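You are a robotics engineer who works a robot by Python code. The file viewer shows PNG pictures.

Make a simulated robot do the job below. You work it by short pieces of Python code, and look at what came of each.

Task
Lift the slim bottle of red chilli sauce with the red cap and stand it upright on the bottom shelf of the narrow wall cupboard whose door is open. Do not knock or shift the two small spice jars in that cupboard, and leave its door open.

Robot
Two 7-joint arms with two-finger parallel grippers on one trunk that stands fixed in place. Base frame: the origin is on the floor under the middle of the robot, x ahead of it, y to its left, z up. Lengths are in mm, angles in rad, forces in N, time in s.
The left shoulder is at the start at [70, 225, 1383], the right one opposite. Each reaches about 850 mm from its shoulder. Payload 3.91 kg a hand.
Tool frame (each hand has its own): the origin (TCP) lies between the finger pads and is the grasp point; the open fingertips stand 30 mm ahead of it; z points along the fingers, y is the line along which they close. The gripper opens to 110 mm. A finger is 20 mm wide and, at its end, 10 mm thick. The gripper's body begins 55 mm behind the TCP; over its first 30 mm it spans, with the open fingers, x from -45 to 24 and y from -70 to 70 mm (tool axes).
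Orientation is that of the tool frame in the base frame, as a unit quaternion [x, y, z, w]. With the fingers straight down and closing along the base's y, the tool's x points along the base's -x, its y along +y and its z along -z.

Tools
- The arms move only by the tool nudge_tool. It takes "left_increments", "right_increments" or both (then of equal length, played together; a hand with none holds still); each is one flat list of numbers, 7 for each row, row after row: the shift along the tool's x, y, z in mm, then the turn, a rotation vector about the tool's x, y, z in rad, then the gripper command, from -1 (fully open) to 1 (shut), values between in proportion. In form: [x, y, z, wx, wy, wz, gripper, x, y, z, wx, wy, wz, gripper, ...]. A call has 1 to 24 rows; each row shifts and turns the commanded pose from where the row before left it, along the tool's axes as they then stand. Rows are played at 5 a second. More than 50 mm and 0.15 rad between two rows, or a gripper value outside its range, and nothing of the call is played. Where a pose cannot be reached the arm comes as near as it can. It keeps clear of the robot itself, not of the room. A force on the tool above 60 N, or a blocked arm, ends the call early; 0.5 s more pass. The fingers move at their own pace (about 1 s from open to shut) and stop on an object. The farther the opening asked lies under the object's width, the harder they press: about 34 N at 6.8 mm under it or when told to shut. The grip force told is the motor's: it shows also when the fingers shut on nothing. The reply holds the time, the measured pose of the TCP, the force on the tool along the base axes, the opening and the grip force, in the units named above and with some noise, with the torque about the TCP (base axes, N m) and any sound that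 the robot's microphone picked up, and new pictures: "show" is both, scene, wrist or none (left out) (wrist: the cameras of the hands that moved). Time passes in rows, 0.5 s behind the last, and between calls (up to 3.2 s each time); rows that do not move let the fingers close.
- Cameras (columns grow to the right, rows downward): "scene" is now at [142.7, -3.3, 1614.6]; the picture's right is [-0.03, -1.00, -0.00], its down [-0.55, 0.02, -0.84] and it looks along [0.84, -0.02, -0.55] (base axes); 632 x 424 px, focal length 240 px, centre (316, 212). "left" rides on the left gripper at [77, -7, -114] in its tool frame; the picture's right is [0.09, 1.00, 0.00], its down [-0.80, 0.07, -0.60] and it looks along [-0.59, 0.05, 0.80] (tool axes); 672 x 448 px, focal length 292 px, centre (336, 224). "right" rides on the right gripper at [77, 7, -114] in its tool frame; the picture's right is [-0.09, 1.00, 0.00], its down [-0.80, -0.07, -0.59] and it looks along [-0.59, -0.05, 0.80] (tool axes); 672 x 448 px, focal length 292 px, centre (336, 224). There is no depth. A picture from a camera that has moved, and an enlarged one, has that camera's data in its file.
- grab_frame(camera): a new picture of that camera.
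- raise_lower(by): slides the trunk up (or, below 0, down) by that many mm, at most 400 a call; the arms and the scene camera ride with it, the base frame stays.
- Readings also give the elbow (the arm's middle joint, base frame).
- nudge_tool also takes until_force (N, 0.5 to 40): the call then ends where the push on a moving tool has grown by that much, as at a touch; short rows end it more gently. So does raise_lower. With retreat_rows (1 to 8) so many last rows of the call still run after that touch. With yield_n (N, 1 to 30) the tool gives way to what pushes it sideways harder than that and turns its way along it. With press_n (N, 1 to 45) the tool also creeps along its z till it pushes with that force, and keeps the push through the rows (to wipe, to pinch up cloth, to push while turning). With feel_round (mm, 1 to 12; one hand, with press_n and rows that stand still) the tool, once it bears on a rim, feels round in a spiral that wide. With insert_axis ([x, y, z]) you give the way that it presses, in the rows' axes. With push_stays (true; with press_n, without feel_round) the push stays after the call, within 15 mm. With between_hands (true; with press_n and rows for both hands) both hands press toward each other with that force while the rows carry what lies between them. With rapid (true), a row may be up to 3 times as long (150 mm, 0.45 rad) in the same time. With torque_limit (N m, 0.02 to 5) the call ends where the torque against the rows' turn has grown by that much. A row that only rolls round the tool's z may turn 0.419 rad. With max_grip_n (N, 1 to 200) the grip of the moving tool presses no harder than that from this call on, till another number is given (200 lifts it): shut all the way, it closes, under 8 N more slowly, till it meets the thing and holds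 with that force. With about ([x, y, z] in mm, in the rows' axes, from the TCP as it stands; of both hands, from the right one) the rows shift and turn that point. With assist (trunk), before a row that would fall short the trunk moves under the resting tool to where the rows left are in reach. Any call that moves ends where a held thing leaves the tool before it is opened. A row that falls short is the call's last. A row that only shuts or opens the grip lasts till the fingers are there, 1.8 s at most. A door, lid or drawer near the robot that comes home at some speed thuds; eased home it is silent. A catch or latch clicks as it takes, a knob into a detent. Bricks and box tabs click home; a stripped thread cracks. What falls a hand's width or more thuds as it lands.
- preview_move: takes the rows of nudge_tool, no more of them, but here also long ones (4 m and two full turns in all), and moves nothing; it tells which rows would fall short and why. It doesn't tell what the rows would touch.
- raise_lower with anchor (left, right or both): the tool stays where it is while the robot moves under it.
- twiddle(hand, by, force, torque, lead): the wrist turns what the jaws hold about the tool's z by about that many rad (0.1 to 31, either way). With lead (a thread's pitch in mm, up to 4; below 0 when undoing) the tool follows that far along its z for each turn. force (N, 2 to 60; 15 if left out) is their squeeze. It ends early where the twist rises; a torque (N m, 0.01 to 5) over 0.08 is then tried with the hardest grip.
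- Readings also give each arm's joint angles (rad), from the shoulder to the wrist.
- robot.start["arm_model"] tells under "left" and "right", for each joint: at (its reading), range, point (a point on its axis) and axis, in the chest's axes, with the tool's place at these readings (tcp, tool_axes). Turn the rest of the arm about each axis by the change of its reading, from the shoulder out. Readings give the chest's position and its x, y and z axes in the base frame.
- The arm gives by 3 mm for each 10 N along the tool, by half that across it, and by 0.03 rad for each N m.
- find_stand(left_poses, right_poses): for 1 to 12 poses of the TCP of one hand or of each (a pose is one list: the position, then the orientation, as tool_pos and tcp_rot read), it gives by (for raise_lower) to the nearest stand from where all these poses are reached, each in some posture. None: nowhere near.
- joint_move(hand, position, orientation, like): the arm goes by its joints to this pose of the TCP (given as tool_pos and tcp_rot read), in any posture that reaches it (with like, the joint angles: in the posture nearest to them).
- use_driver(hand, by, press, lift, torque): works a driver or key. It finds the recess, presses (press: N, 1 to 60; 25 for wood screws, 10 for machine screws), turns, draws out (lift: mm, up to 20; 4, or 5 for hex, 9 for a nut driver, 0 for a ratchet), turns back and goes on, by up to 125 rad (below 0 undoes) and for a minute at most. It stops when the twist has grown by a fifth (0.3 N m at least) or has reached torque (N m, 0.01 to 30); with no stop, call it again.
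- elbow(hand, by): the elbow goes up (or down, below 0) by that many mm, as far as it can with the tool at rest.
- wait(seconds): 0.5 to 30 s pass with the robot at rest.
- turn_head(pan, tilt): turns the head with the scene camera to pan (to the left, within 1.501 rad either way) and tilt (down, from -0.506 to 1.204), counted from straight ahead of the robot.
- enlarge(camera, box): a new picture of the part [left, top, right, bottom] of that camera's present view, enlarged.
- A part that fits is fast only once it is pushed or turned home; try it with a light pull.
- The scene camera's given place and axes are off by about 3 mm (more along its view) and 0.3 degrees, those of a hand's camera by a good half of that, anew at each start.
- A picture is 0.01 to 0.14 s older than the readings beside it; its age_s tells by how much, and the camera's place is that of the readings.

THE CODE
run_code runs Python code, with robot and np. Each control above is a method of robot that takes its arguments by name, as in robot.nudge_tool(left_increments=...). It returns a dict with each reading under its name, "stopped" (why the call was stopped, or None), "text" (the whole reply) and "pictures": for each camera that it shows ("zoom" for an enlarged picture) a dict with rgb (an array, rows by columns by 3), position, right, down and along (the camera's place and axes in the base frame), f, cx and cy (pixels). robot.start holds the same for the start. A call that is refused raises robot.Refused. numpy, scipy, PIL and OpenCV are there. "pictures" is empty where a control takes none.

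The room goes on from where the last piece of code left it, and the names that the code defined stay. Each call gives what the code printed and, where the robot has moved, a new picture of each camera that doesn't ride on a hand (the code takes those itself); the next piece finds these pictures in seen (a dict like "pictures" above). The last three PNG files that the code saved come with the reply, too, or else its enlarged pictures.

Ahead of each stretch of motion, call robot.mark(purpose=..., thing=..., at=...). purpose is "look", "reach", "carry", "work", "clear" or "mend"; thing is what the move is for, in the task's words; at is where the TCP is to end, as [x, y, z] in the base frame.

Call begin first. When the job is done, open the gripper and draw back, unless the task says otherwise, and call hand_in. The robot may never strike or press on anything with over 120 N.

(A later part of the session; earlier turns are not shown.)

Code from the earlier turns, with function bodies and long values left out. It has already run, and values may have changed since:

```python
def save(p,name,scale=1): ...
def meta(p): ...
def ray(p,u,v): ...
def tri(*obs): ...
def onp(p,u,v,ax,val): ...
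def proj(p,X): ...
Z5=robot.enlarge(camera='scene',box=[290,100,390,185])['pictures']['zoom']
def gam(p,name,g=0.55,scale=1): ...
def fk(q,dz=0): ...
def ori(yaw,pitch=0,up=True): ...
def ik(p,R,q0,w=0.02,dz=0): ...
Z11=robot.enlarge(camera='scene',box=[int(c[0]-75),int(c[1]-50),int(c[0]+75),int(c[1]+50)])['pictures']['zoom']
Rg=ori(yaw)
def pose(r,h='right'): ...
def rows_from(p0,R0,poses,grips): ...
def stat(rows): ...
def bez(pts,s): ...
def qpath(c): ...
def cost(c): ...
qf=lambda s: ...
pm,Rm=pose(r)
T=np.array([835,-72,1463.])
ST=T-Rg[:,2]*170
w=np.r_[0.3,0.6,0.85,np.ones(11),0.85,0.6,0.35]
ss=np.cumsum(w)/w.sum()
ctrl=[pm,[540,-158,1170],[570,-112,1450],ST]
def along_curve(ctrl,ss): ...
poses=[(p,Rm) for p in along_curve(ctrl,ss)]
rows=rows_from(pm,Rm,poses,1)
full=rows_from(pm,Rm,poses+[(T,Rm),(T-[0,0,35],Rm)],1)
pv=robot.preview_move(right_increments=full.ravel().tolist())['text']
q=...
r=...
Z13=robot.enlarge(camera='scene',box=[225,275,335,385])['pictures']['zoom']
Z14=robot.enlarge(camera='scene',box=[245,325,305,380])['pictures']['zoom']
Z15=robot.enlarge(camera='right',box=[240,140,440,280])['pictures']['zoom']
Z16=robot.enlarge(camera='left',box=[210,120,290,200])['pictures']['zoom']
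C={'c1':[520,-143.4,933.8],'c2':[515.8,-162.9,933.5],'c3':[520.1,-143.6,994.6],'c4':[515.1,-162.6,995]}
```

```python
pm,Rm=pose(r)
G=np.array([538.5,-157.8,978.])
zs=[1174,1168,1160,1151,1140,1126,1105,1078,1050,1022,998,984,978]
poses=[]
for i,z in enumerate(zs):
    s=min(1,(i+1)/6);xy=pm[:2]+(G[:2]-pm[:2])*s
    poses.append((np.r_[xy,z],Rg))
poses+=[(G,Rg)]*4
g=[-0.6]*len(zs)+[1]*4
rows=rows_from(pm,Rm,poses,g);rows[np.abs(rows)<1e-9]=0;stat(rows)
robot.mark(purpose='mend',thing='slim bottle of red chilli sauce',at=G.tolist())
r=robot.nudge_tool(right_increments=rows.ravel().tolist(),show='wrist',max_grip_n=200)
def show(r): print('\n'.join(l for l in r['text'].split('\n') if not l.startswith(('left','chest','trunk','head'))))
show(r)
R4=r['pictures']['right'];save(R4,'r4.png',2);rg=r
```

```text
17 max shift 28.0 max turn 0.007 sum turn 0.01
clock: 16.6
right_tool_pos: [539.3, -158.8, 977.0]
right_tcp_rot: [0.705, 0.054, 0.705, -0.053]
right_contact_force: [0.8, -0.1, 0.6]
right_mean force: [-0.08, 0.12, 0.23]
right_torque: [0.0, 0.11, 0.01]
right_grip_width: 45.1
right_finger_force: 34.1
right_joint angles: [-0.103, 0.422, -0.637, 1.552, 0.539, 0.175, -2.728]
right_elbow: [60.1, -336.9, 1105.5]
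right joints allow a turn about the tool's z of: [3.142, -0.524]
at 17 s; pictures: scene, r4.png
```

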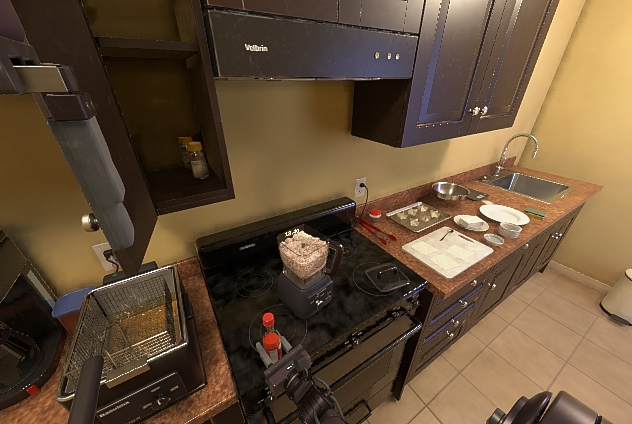

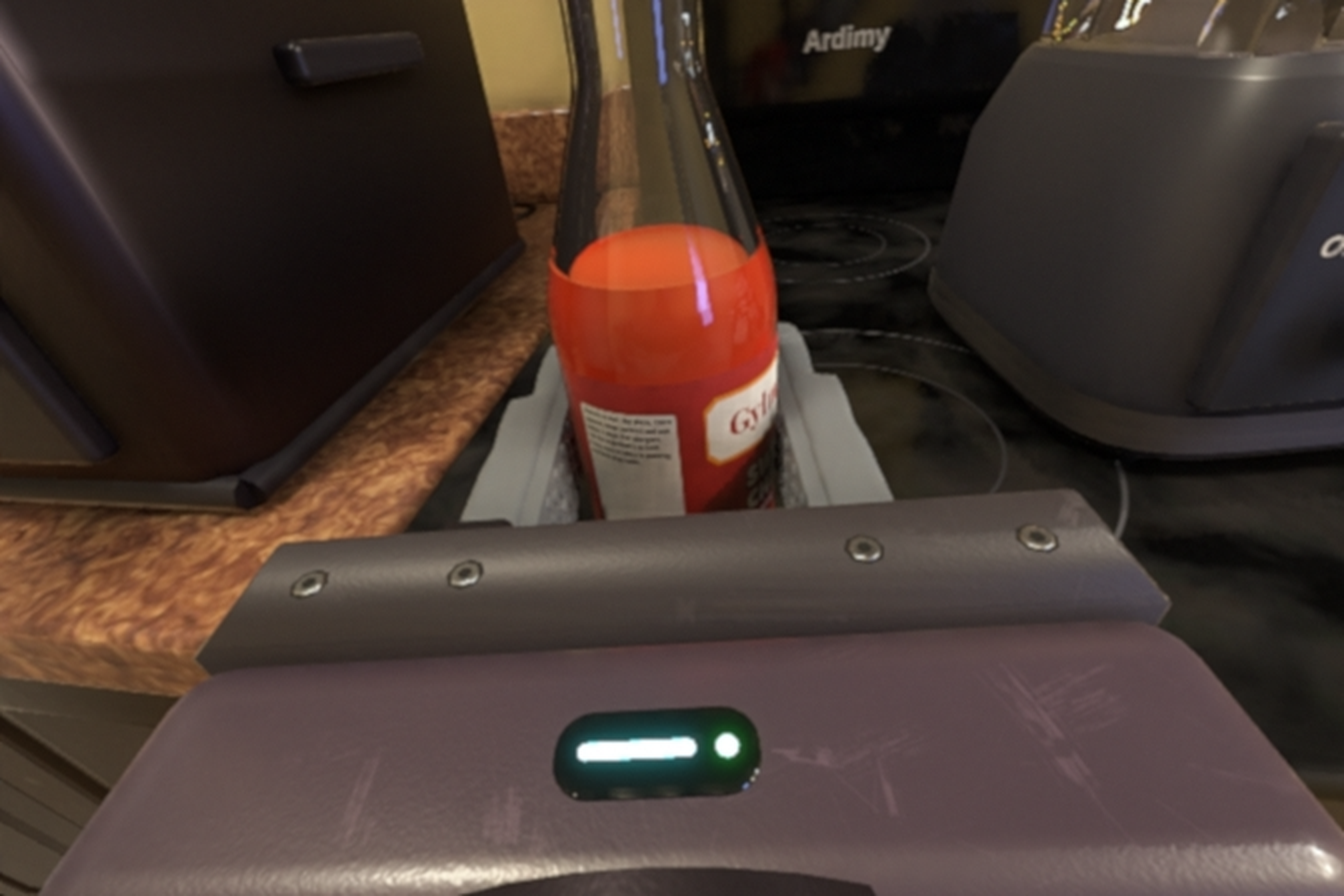

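```python
rows=np.array([[d,0,0,0,0,0,1] for d in (1.5,2.5,3,4,4,0,0,0)],float)
robot.mark(purpose='carry',thing='slim bottle of red chilli sauce',at=[835,-72,1427])
r=robot.nudge_tool(right_increments=rows.ravel().tolist(),show='wrist')
show(r)
R5=r['pictures']['right'];save(R5,'r5.png',2)
```

```text
clock: 18.3
right_tool_pos: [539.7, -158.5, 991.2]
right_tcp_rot: [0.704, 0.055, 0.706, -0.054]
right_contact_force: [0.1, 0.2, -1.9]
right_mean force: [-0.06, -0.02, -2.38]
right_torque: [0.02, 0.02, 0.01]
right_grip_width: 45.1
right_finger_force: 33.6
right_joint angles: [-0.122, 0.429, -0.611, 1.611, 0.52, 0.143, -2.751]
right_elbow: [53.0, -338.5, 1105.0]
right joints allow a turn about the tool's z of: [3.142, -0.524]
at 18 s; pictures: scene, r5.png
```

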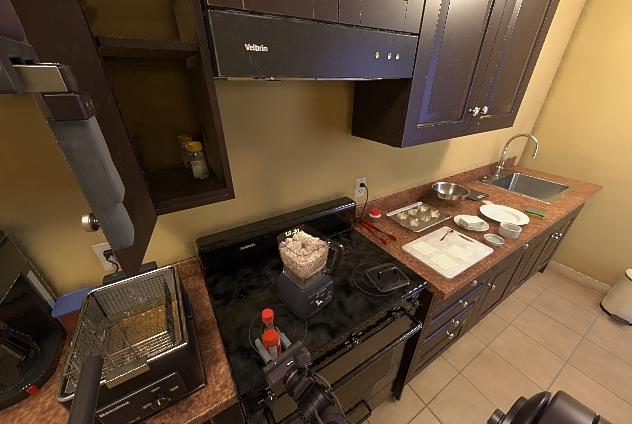

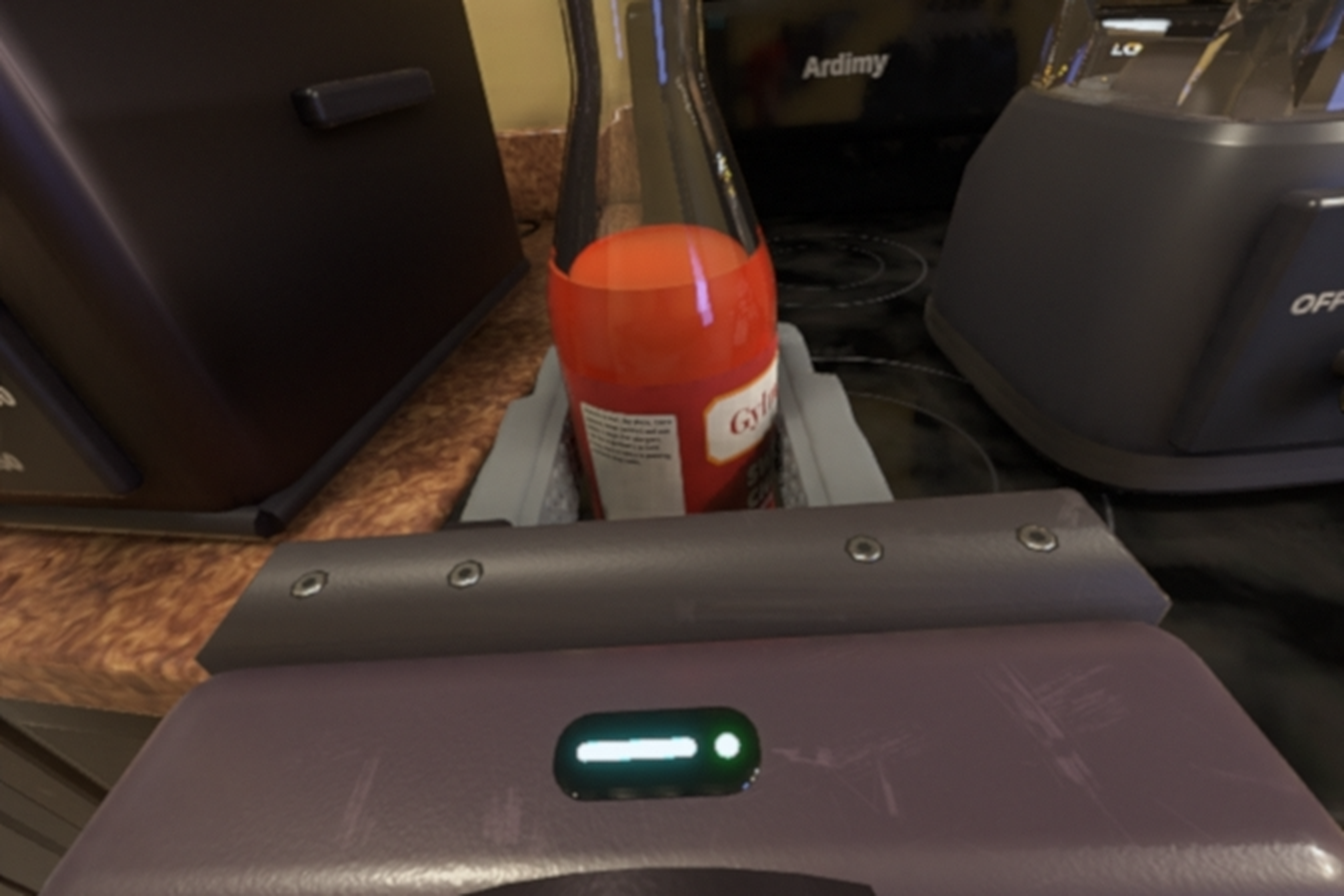

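```python
pm,Rm=pose(r)
T=np.array([835,-72,1455.]);ST=T-Rg[:,2]*170
w=np.r_[0.15,0.3,0.45,0.6,0.75,0.9,np.ones(14),0.85,0.65,0.45,0.2];ss=np.cumsum(w)/w.sum()
ctrl=[pm,[540,-158,1170],[570,-112,1442],ST]
poses=[(p,Rm) for p in along_curve(ctrl,ss)]
rows=rows_from(pm,Rm,poses,1);rows[np.abs(rows)<1e-9]=0;stat(rows)
pv=robot.preview_move(right_increments=rows.ravel().tolist())['text'];print(pv)
if pv.startswith('every row'):
    r=robot.nudge_tool(right_increments=rows.ravel().tolist(),show='wrist')
    show(r)
    R6=r['pictures']['right'];print(meta(R6));gam(R6,'r6.png',0.65,2)
```

```text
24 max shift 26.3 max turn 0.0 sum turn 0.0
every row is in reach
clock: 23.7
right_tool_pos: [667.8, -97.3, 1456.2]
right_tcp_rot: [0.704, 0.054, 0.706, -0.054]
right_contact_force: [0.3, 0.3, -2.3]
right_torque: [-0.03, -0.03, 0.01]
right_grip_width: 45.1
right_finger_force: 33.6
right_joint angles: [0.838, 0.314, -0.475, 1.883, -0.049, -1.018, -2.55]
right_elbow: [297.1, -307.9, 1207.6]
right joints allow a turn about the tool's z of: [1.396, -2.618]
{'position': array([ 553.4, -120.5, 1532.3]), 'right': array([ 0.15, -0.98, -0.09]), 'down': array([-0.6 , -0.02, -0.8 ]), 'along': array([ 0.79,  0.17, -0.59]), 'f': 291.5, 'cx': 336.0, 'cy': 224.0, 'age_s': 0.025}
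at 24 s; pictures: scene, r6.png
```

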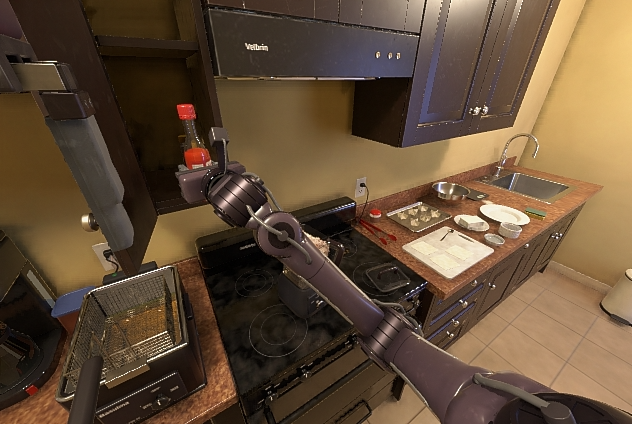

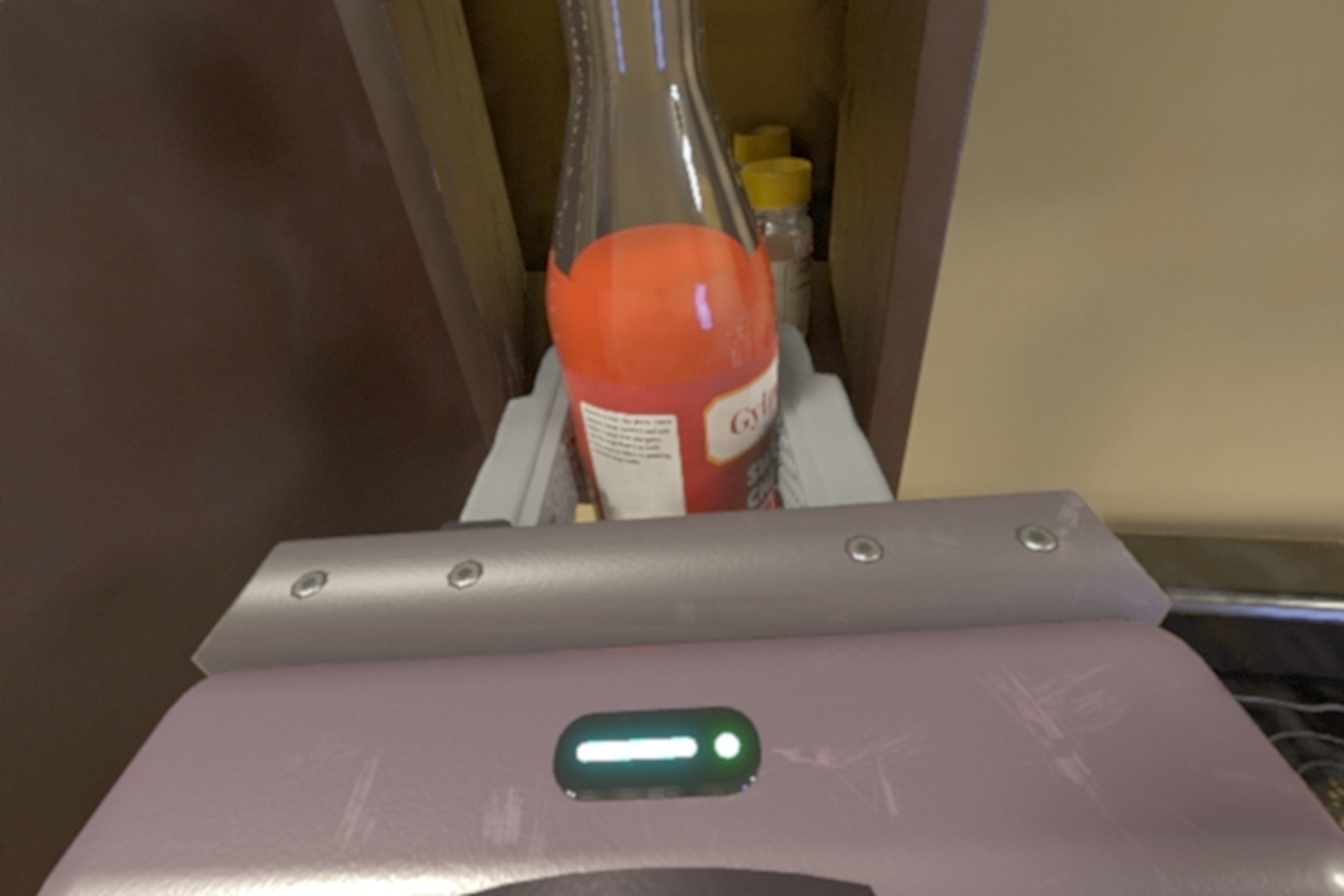

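```python
def vline(a,b):
    (o1,d1),(o2,d2)=ray(*a),ray(*b)
    t=np.linalg.solve(np.column_stack([d1[:2],-d2[:2]]),o2[:2]-o1[:2]);return (o1+d1*t[0])[:2].round(1)
print('left inner edge',vline((Z5,280/2,631/2),(R6,438/2,187/2)),vline((Z11,364/2,704/2),(R6,438/2,187/2)))
print('right inner edge',[onp(R6,900/2,230/2,0,x) for x in (760,780)],'outer',[onp(R6,945/2,240/2,0,x) for x in (760,780)])
print('bottom edge',[(onp(R6,585/2,504/2,0,x),onp(Z5,330/2,744/2,0,x)) for x in (750,765,780)])
print('jar cap top',tri((Z5,690/2,140/2),(Z11,688/2,196/2),(R6,777/2,165/2)))
print('back left',[onp(R6,527/2,271/2,2,z) for z in (1361,1367,1373)])
Z17=robot.enlarge(camera='right',box=[230,120,470,280])['pictures']['zoom'];gam(Z17,'z17.png',0.55,2)
Z18=robot.enlarge(camera='scene',box=[100,90,280,240])['pictures']['zoom'];gam(Z18,'z18.png',0.6,2)
```

```text
left inner edge [779.8  10.9] [784.6  13.8]
right inner edge [array([ 760. , -159.9, 1469.7]), array([ 780. , -163.7, 1463.6])] outer [array([ 760. , -174.6, 1465.8]), array([ 780. , -179.8, 1459.4])]
bottom edge [(array([ 750. ,  -32.2, 1350.7]), array([ 750. ,   -2.6, 1339.6])), (array([ 765. ,  -25.5, 1336.8]), array([ 765. ,   -2.6, 1332.8])), (array([ 780. ,  -18.8, 1323. ]), array([ 780. ,   -2.6, 1326. ]))]
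jar cap top (array([ 939.6, -117.6, 1457.7]), [1.6, 2.1, 1.4])
back left [array([1044.3,  103. , 1361. ]), array([1027.2,   95.2, 1367. ]), array([1010. ,   87.4, 1373. ])]
at 24 s; pictures: z17.png, z18.png
```

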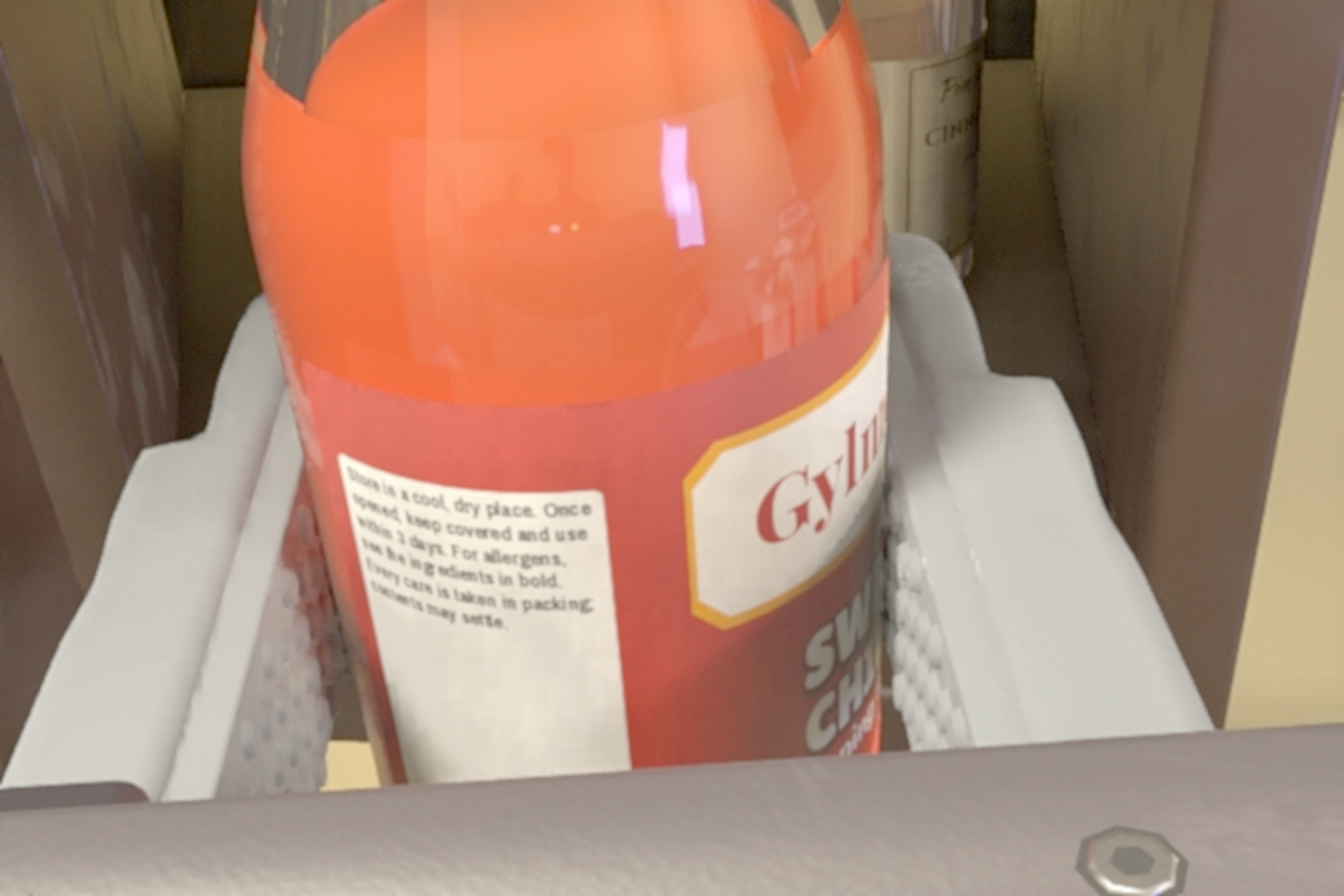

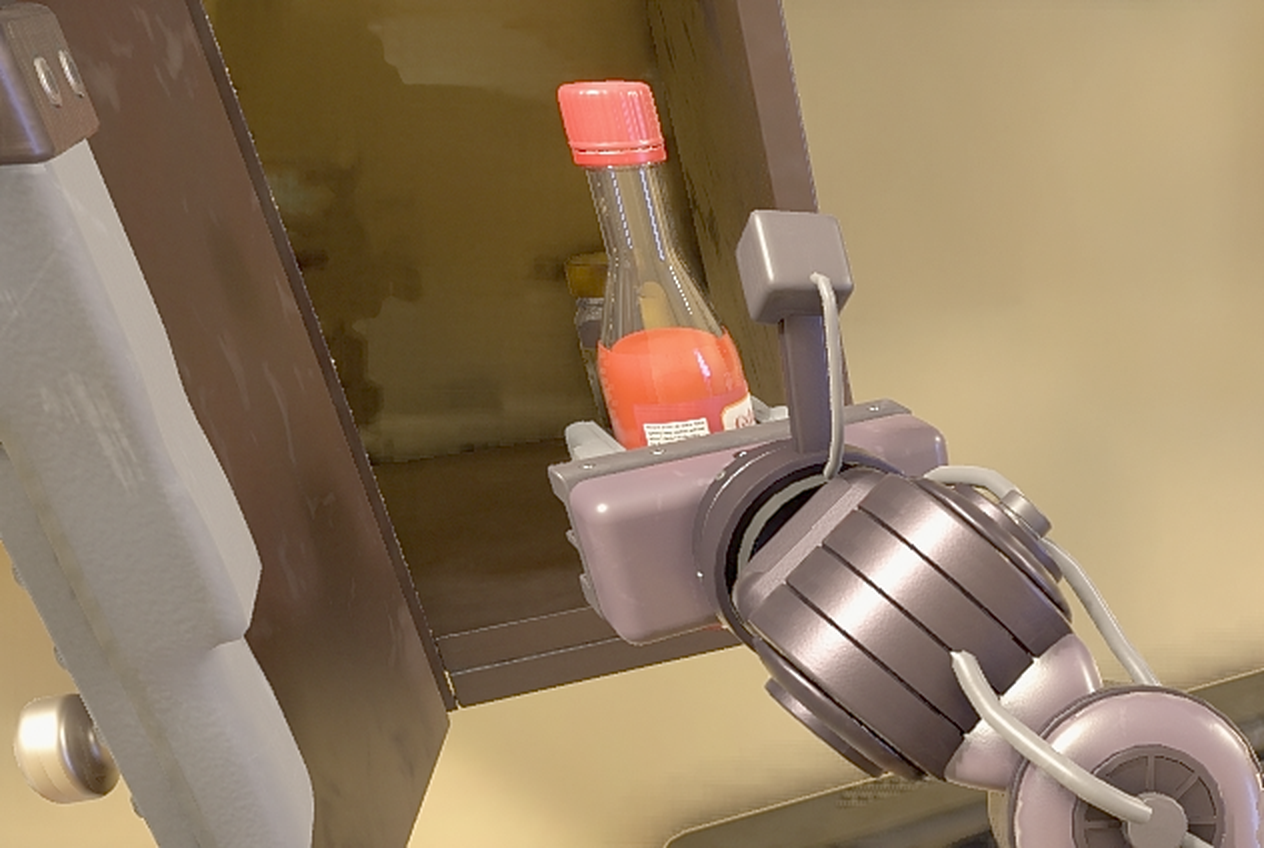

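```python
pm,Rm=pose(r)
T=np.array([835,-66,1437.])
w=np.r_[0.4,0.75,1,1,1,1,1,0.8,0.55,0.3];ss=np.cumsum(w)/w.sum()
poses=[(p,Rm) for p in along_curve([pm,[750,-80,1456],[825,-67,1456],T],ss)]
rows=rows_from(pm,Rm,poses,1);rows[np.abs(rows)<1e-9]=0;stat(rows)
pv=robot.preview_move(right_increments=rows.ravel().tolist()+[-20,0,0,0,0,0,1])['text'];print(pv)
if pv.startswith('every row'):
    robot.mark(purpose='carry',thing='slim bottle of red chilli sauce',at=[835,-66,1427])
    r=robot.nudge_tool(right_increments=rows.ravel().tolist());show(r)
    if r['stopped'] is None and np.linalg.norm(r['right_contact_force'][:2])<3 and r['right_contact_force'][2]<-0.8:
        r=robot.nudge_tool(right_increments=[-2,0,0,0,0,0,1]*10,until_force=3,show='wrist');show(r)
    R7=robot.grab_frame(camera='right')['pictures']['right'];gam(R7,'r7.png',0.65,2)
    Z19=robot.enlarge(camera='scene',box=[100,90,280,240])['pictures']['zoom'];gam(Z19,'z19.png',0.6,2)
```

```text
10 max shift 22.3 max turn 0.0 sum turn 0.0
every row is in reach
clock: 26.2
right_tool_pos: [834.7, -65.2, 1435.0]
right_tcp_rot: [0.705, 0.054, 0.706, -0.054]
right_contact_force: [-0.8, -0.6, -3.3]
right_torque: [0.0, -0.02, 0.02]
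right_grip_width: 45.1
right_finger_force: 33.7
right_joint angles: [1.168, 0.094, -0.578, 1.077, 0.019, -0.599, -2.592]
right_elbow: [353.5, -241.2, 1279.0]
right joints allow a turn about the tool's z of: [1.396, -2.443]
clock: 28.6
right_tool_pos: [834.8, -65.6, 1423.6]
right_tcp_rot: [0.705, 0.055, 0.705, -0.054]
right_contact_force: [-0.4, -0.3, -0.3]
right_torque: [-0.04, 0.03, -0.01]
right_grip_width: 45.1
right_finger_force: 33.5
right_joint angles: [1.148, 0.101, -0.592, 1.079, 0.031, -0.583, -2.587]
right_elbow: [347.3, -242.2, 1275.4]
right joints allow a turn about the tool's z of: [1.571, -2.443]
stopped in row 9 (right hand): the force on the tool changed by as much as was asked; the commanded pose now lies on the row's line, as far along as the tool got
at 29 s; pictures: scene, r7.png, z19.png
```

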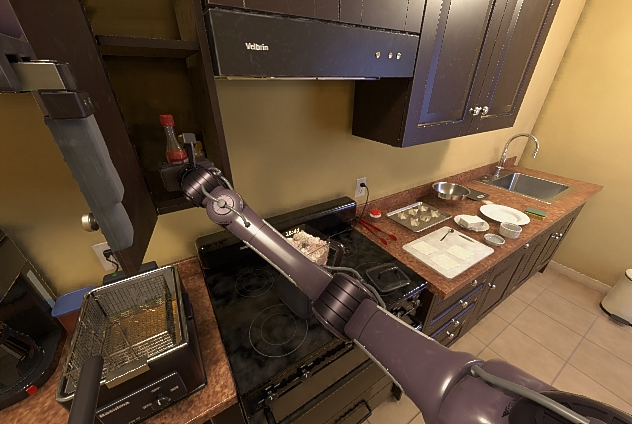

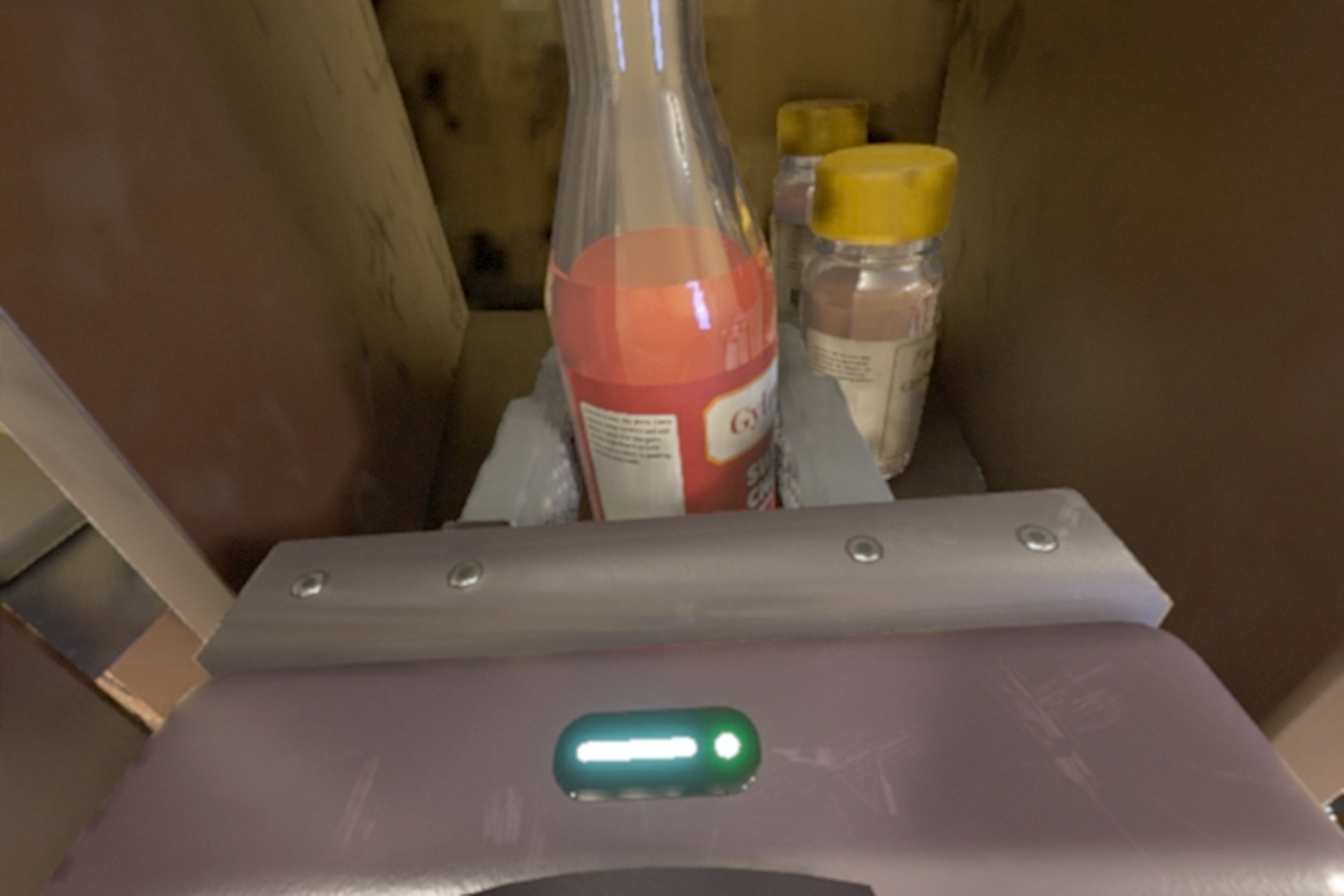

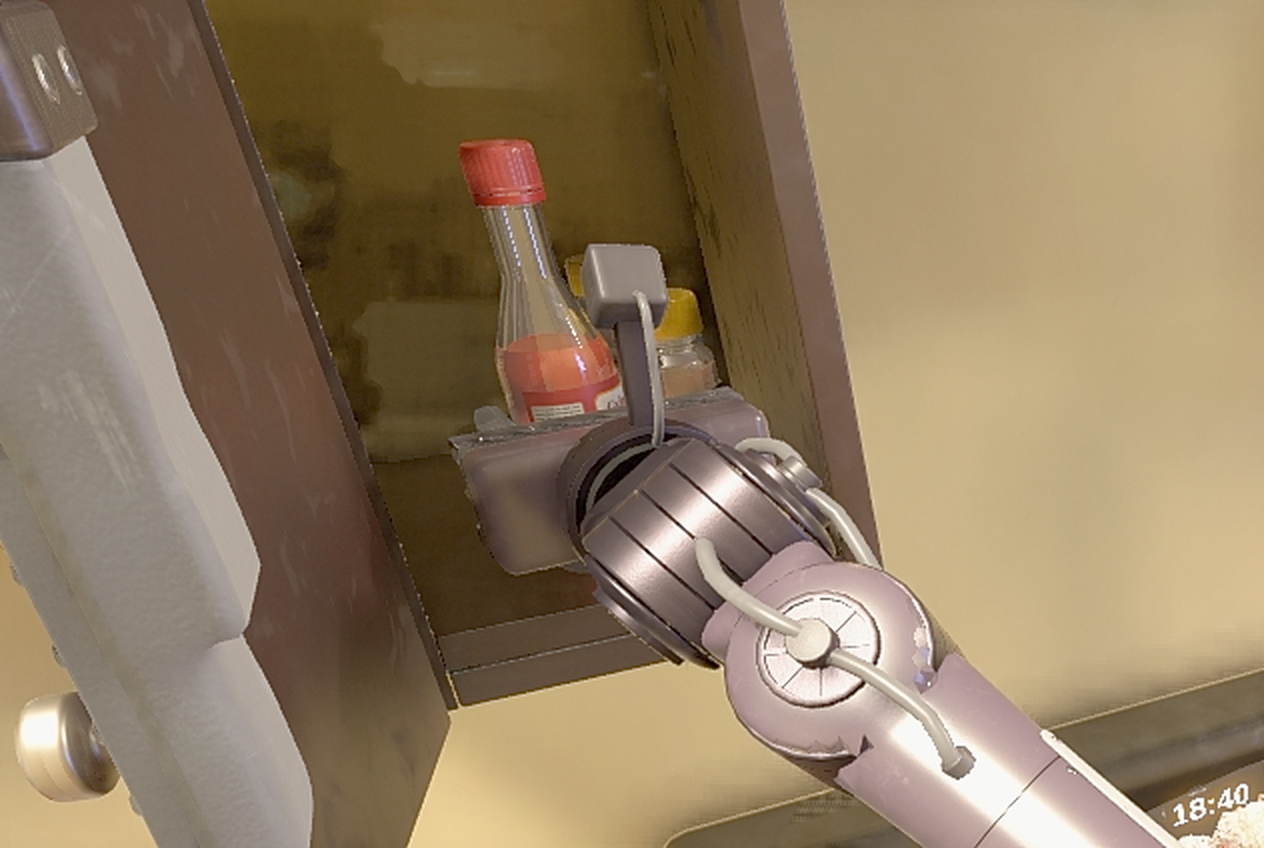

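```python
pm,Rm=pose(r)
steps=[6,14,24,34,38,36,28,15]
robot.mark(purpose='clear',thing='slim bottle of red chilli sauce',at=(pm-Rm[:,2]*sum(steps)).tolist())
gs=[-0.32,-0.32,-0.32,-0.32,-0.6,-1,-1,-1]
rows=[[0,0,0,0,0,0,-0.32]]+[[0,0,-d,0,0,0,g] for d,g in zip(steps,gs)]
r=robot.nudge_tool(right_increments=np.array(rows,float).ravel().tolist(),show='wrist');show(r)
R8=r['pictures']['right'];gam(R8,'r8.png',0.65,2)
Z20=robot.enlarge(camera='scene',box=[112,120,262,220])['pictures']['zoom'];gam(Z20,'z20.png',0.55,2)
Z21=robot.enlarge(camera='scene',box=[100,90,280,240])['pictures']['zoom'];gam(Z21,'z21.png',0.6,2)
```

```text
clock: 31.4
right_tool_pos: [640.9, -94.9, 1421.9]
right_tcp_rot: [0.706, 0.054, 0.704, -0.054]
right_contact_force: [0.2, 0.0, -0.3]
right_torque: [-0.01, 0.0, -0.01]
right_grip_width: 109.9
right_finger_force: 0.1
right_joint angles: [0.74, 0.394, -0.543, 1.997, 0.07, -1.016, -2.569]
right_elbow: [272.1, -330.8, 1184.6]
right joints allow a turn about the tool's z of: [1.396, -2.618]
at 31 s; pictures: scene, r8.png, z20.png, z21.png
```

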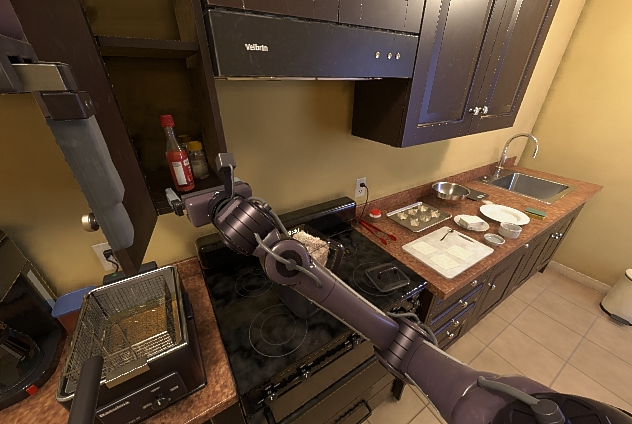

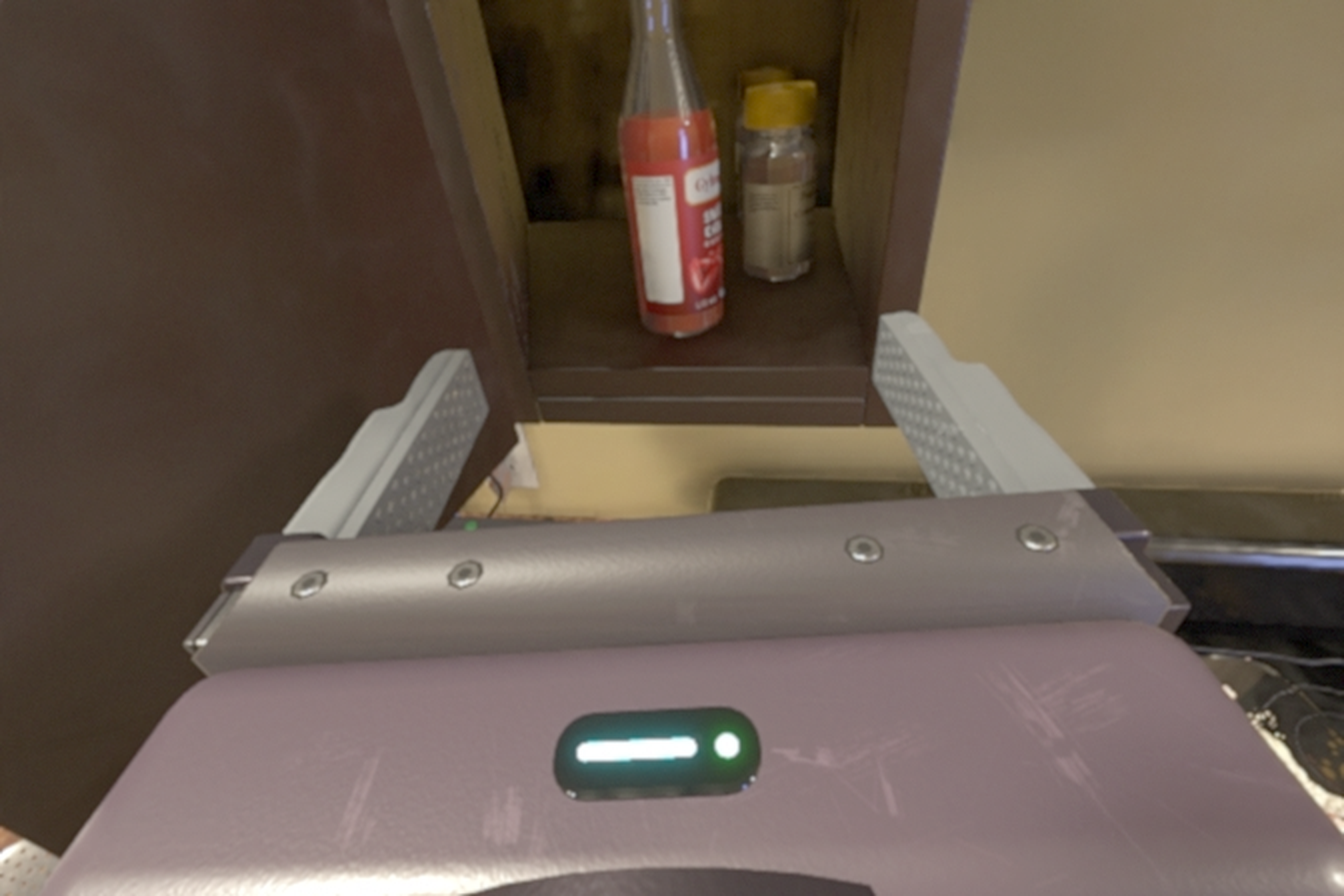

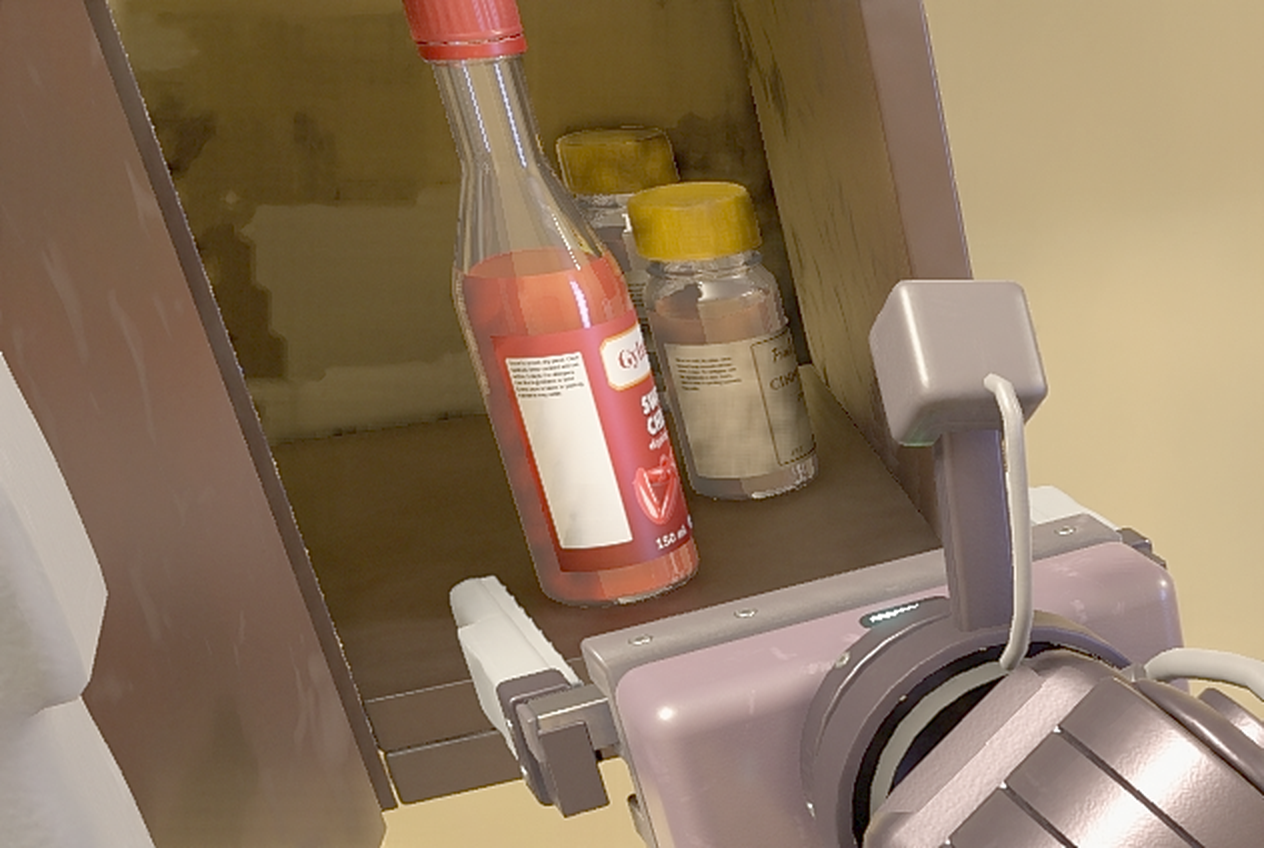

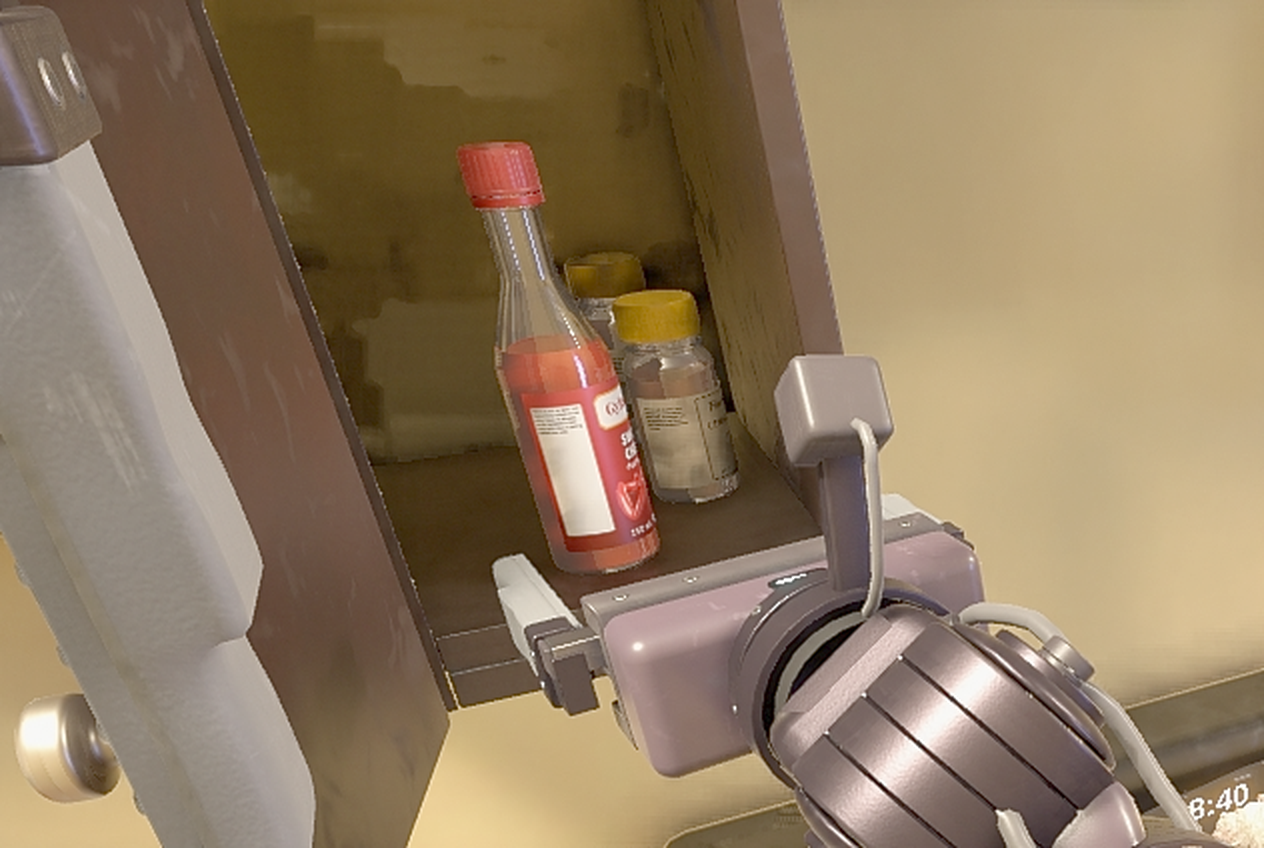

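Request:
hand_in()

```text
Handed in.
```

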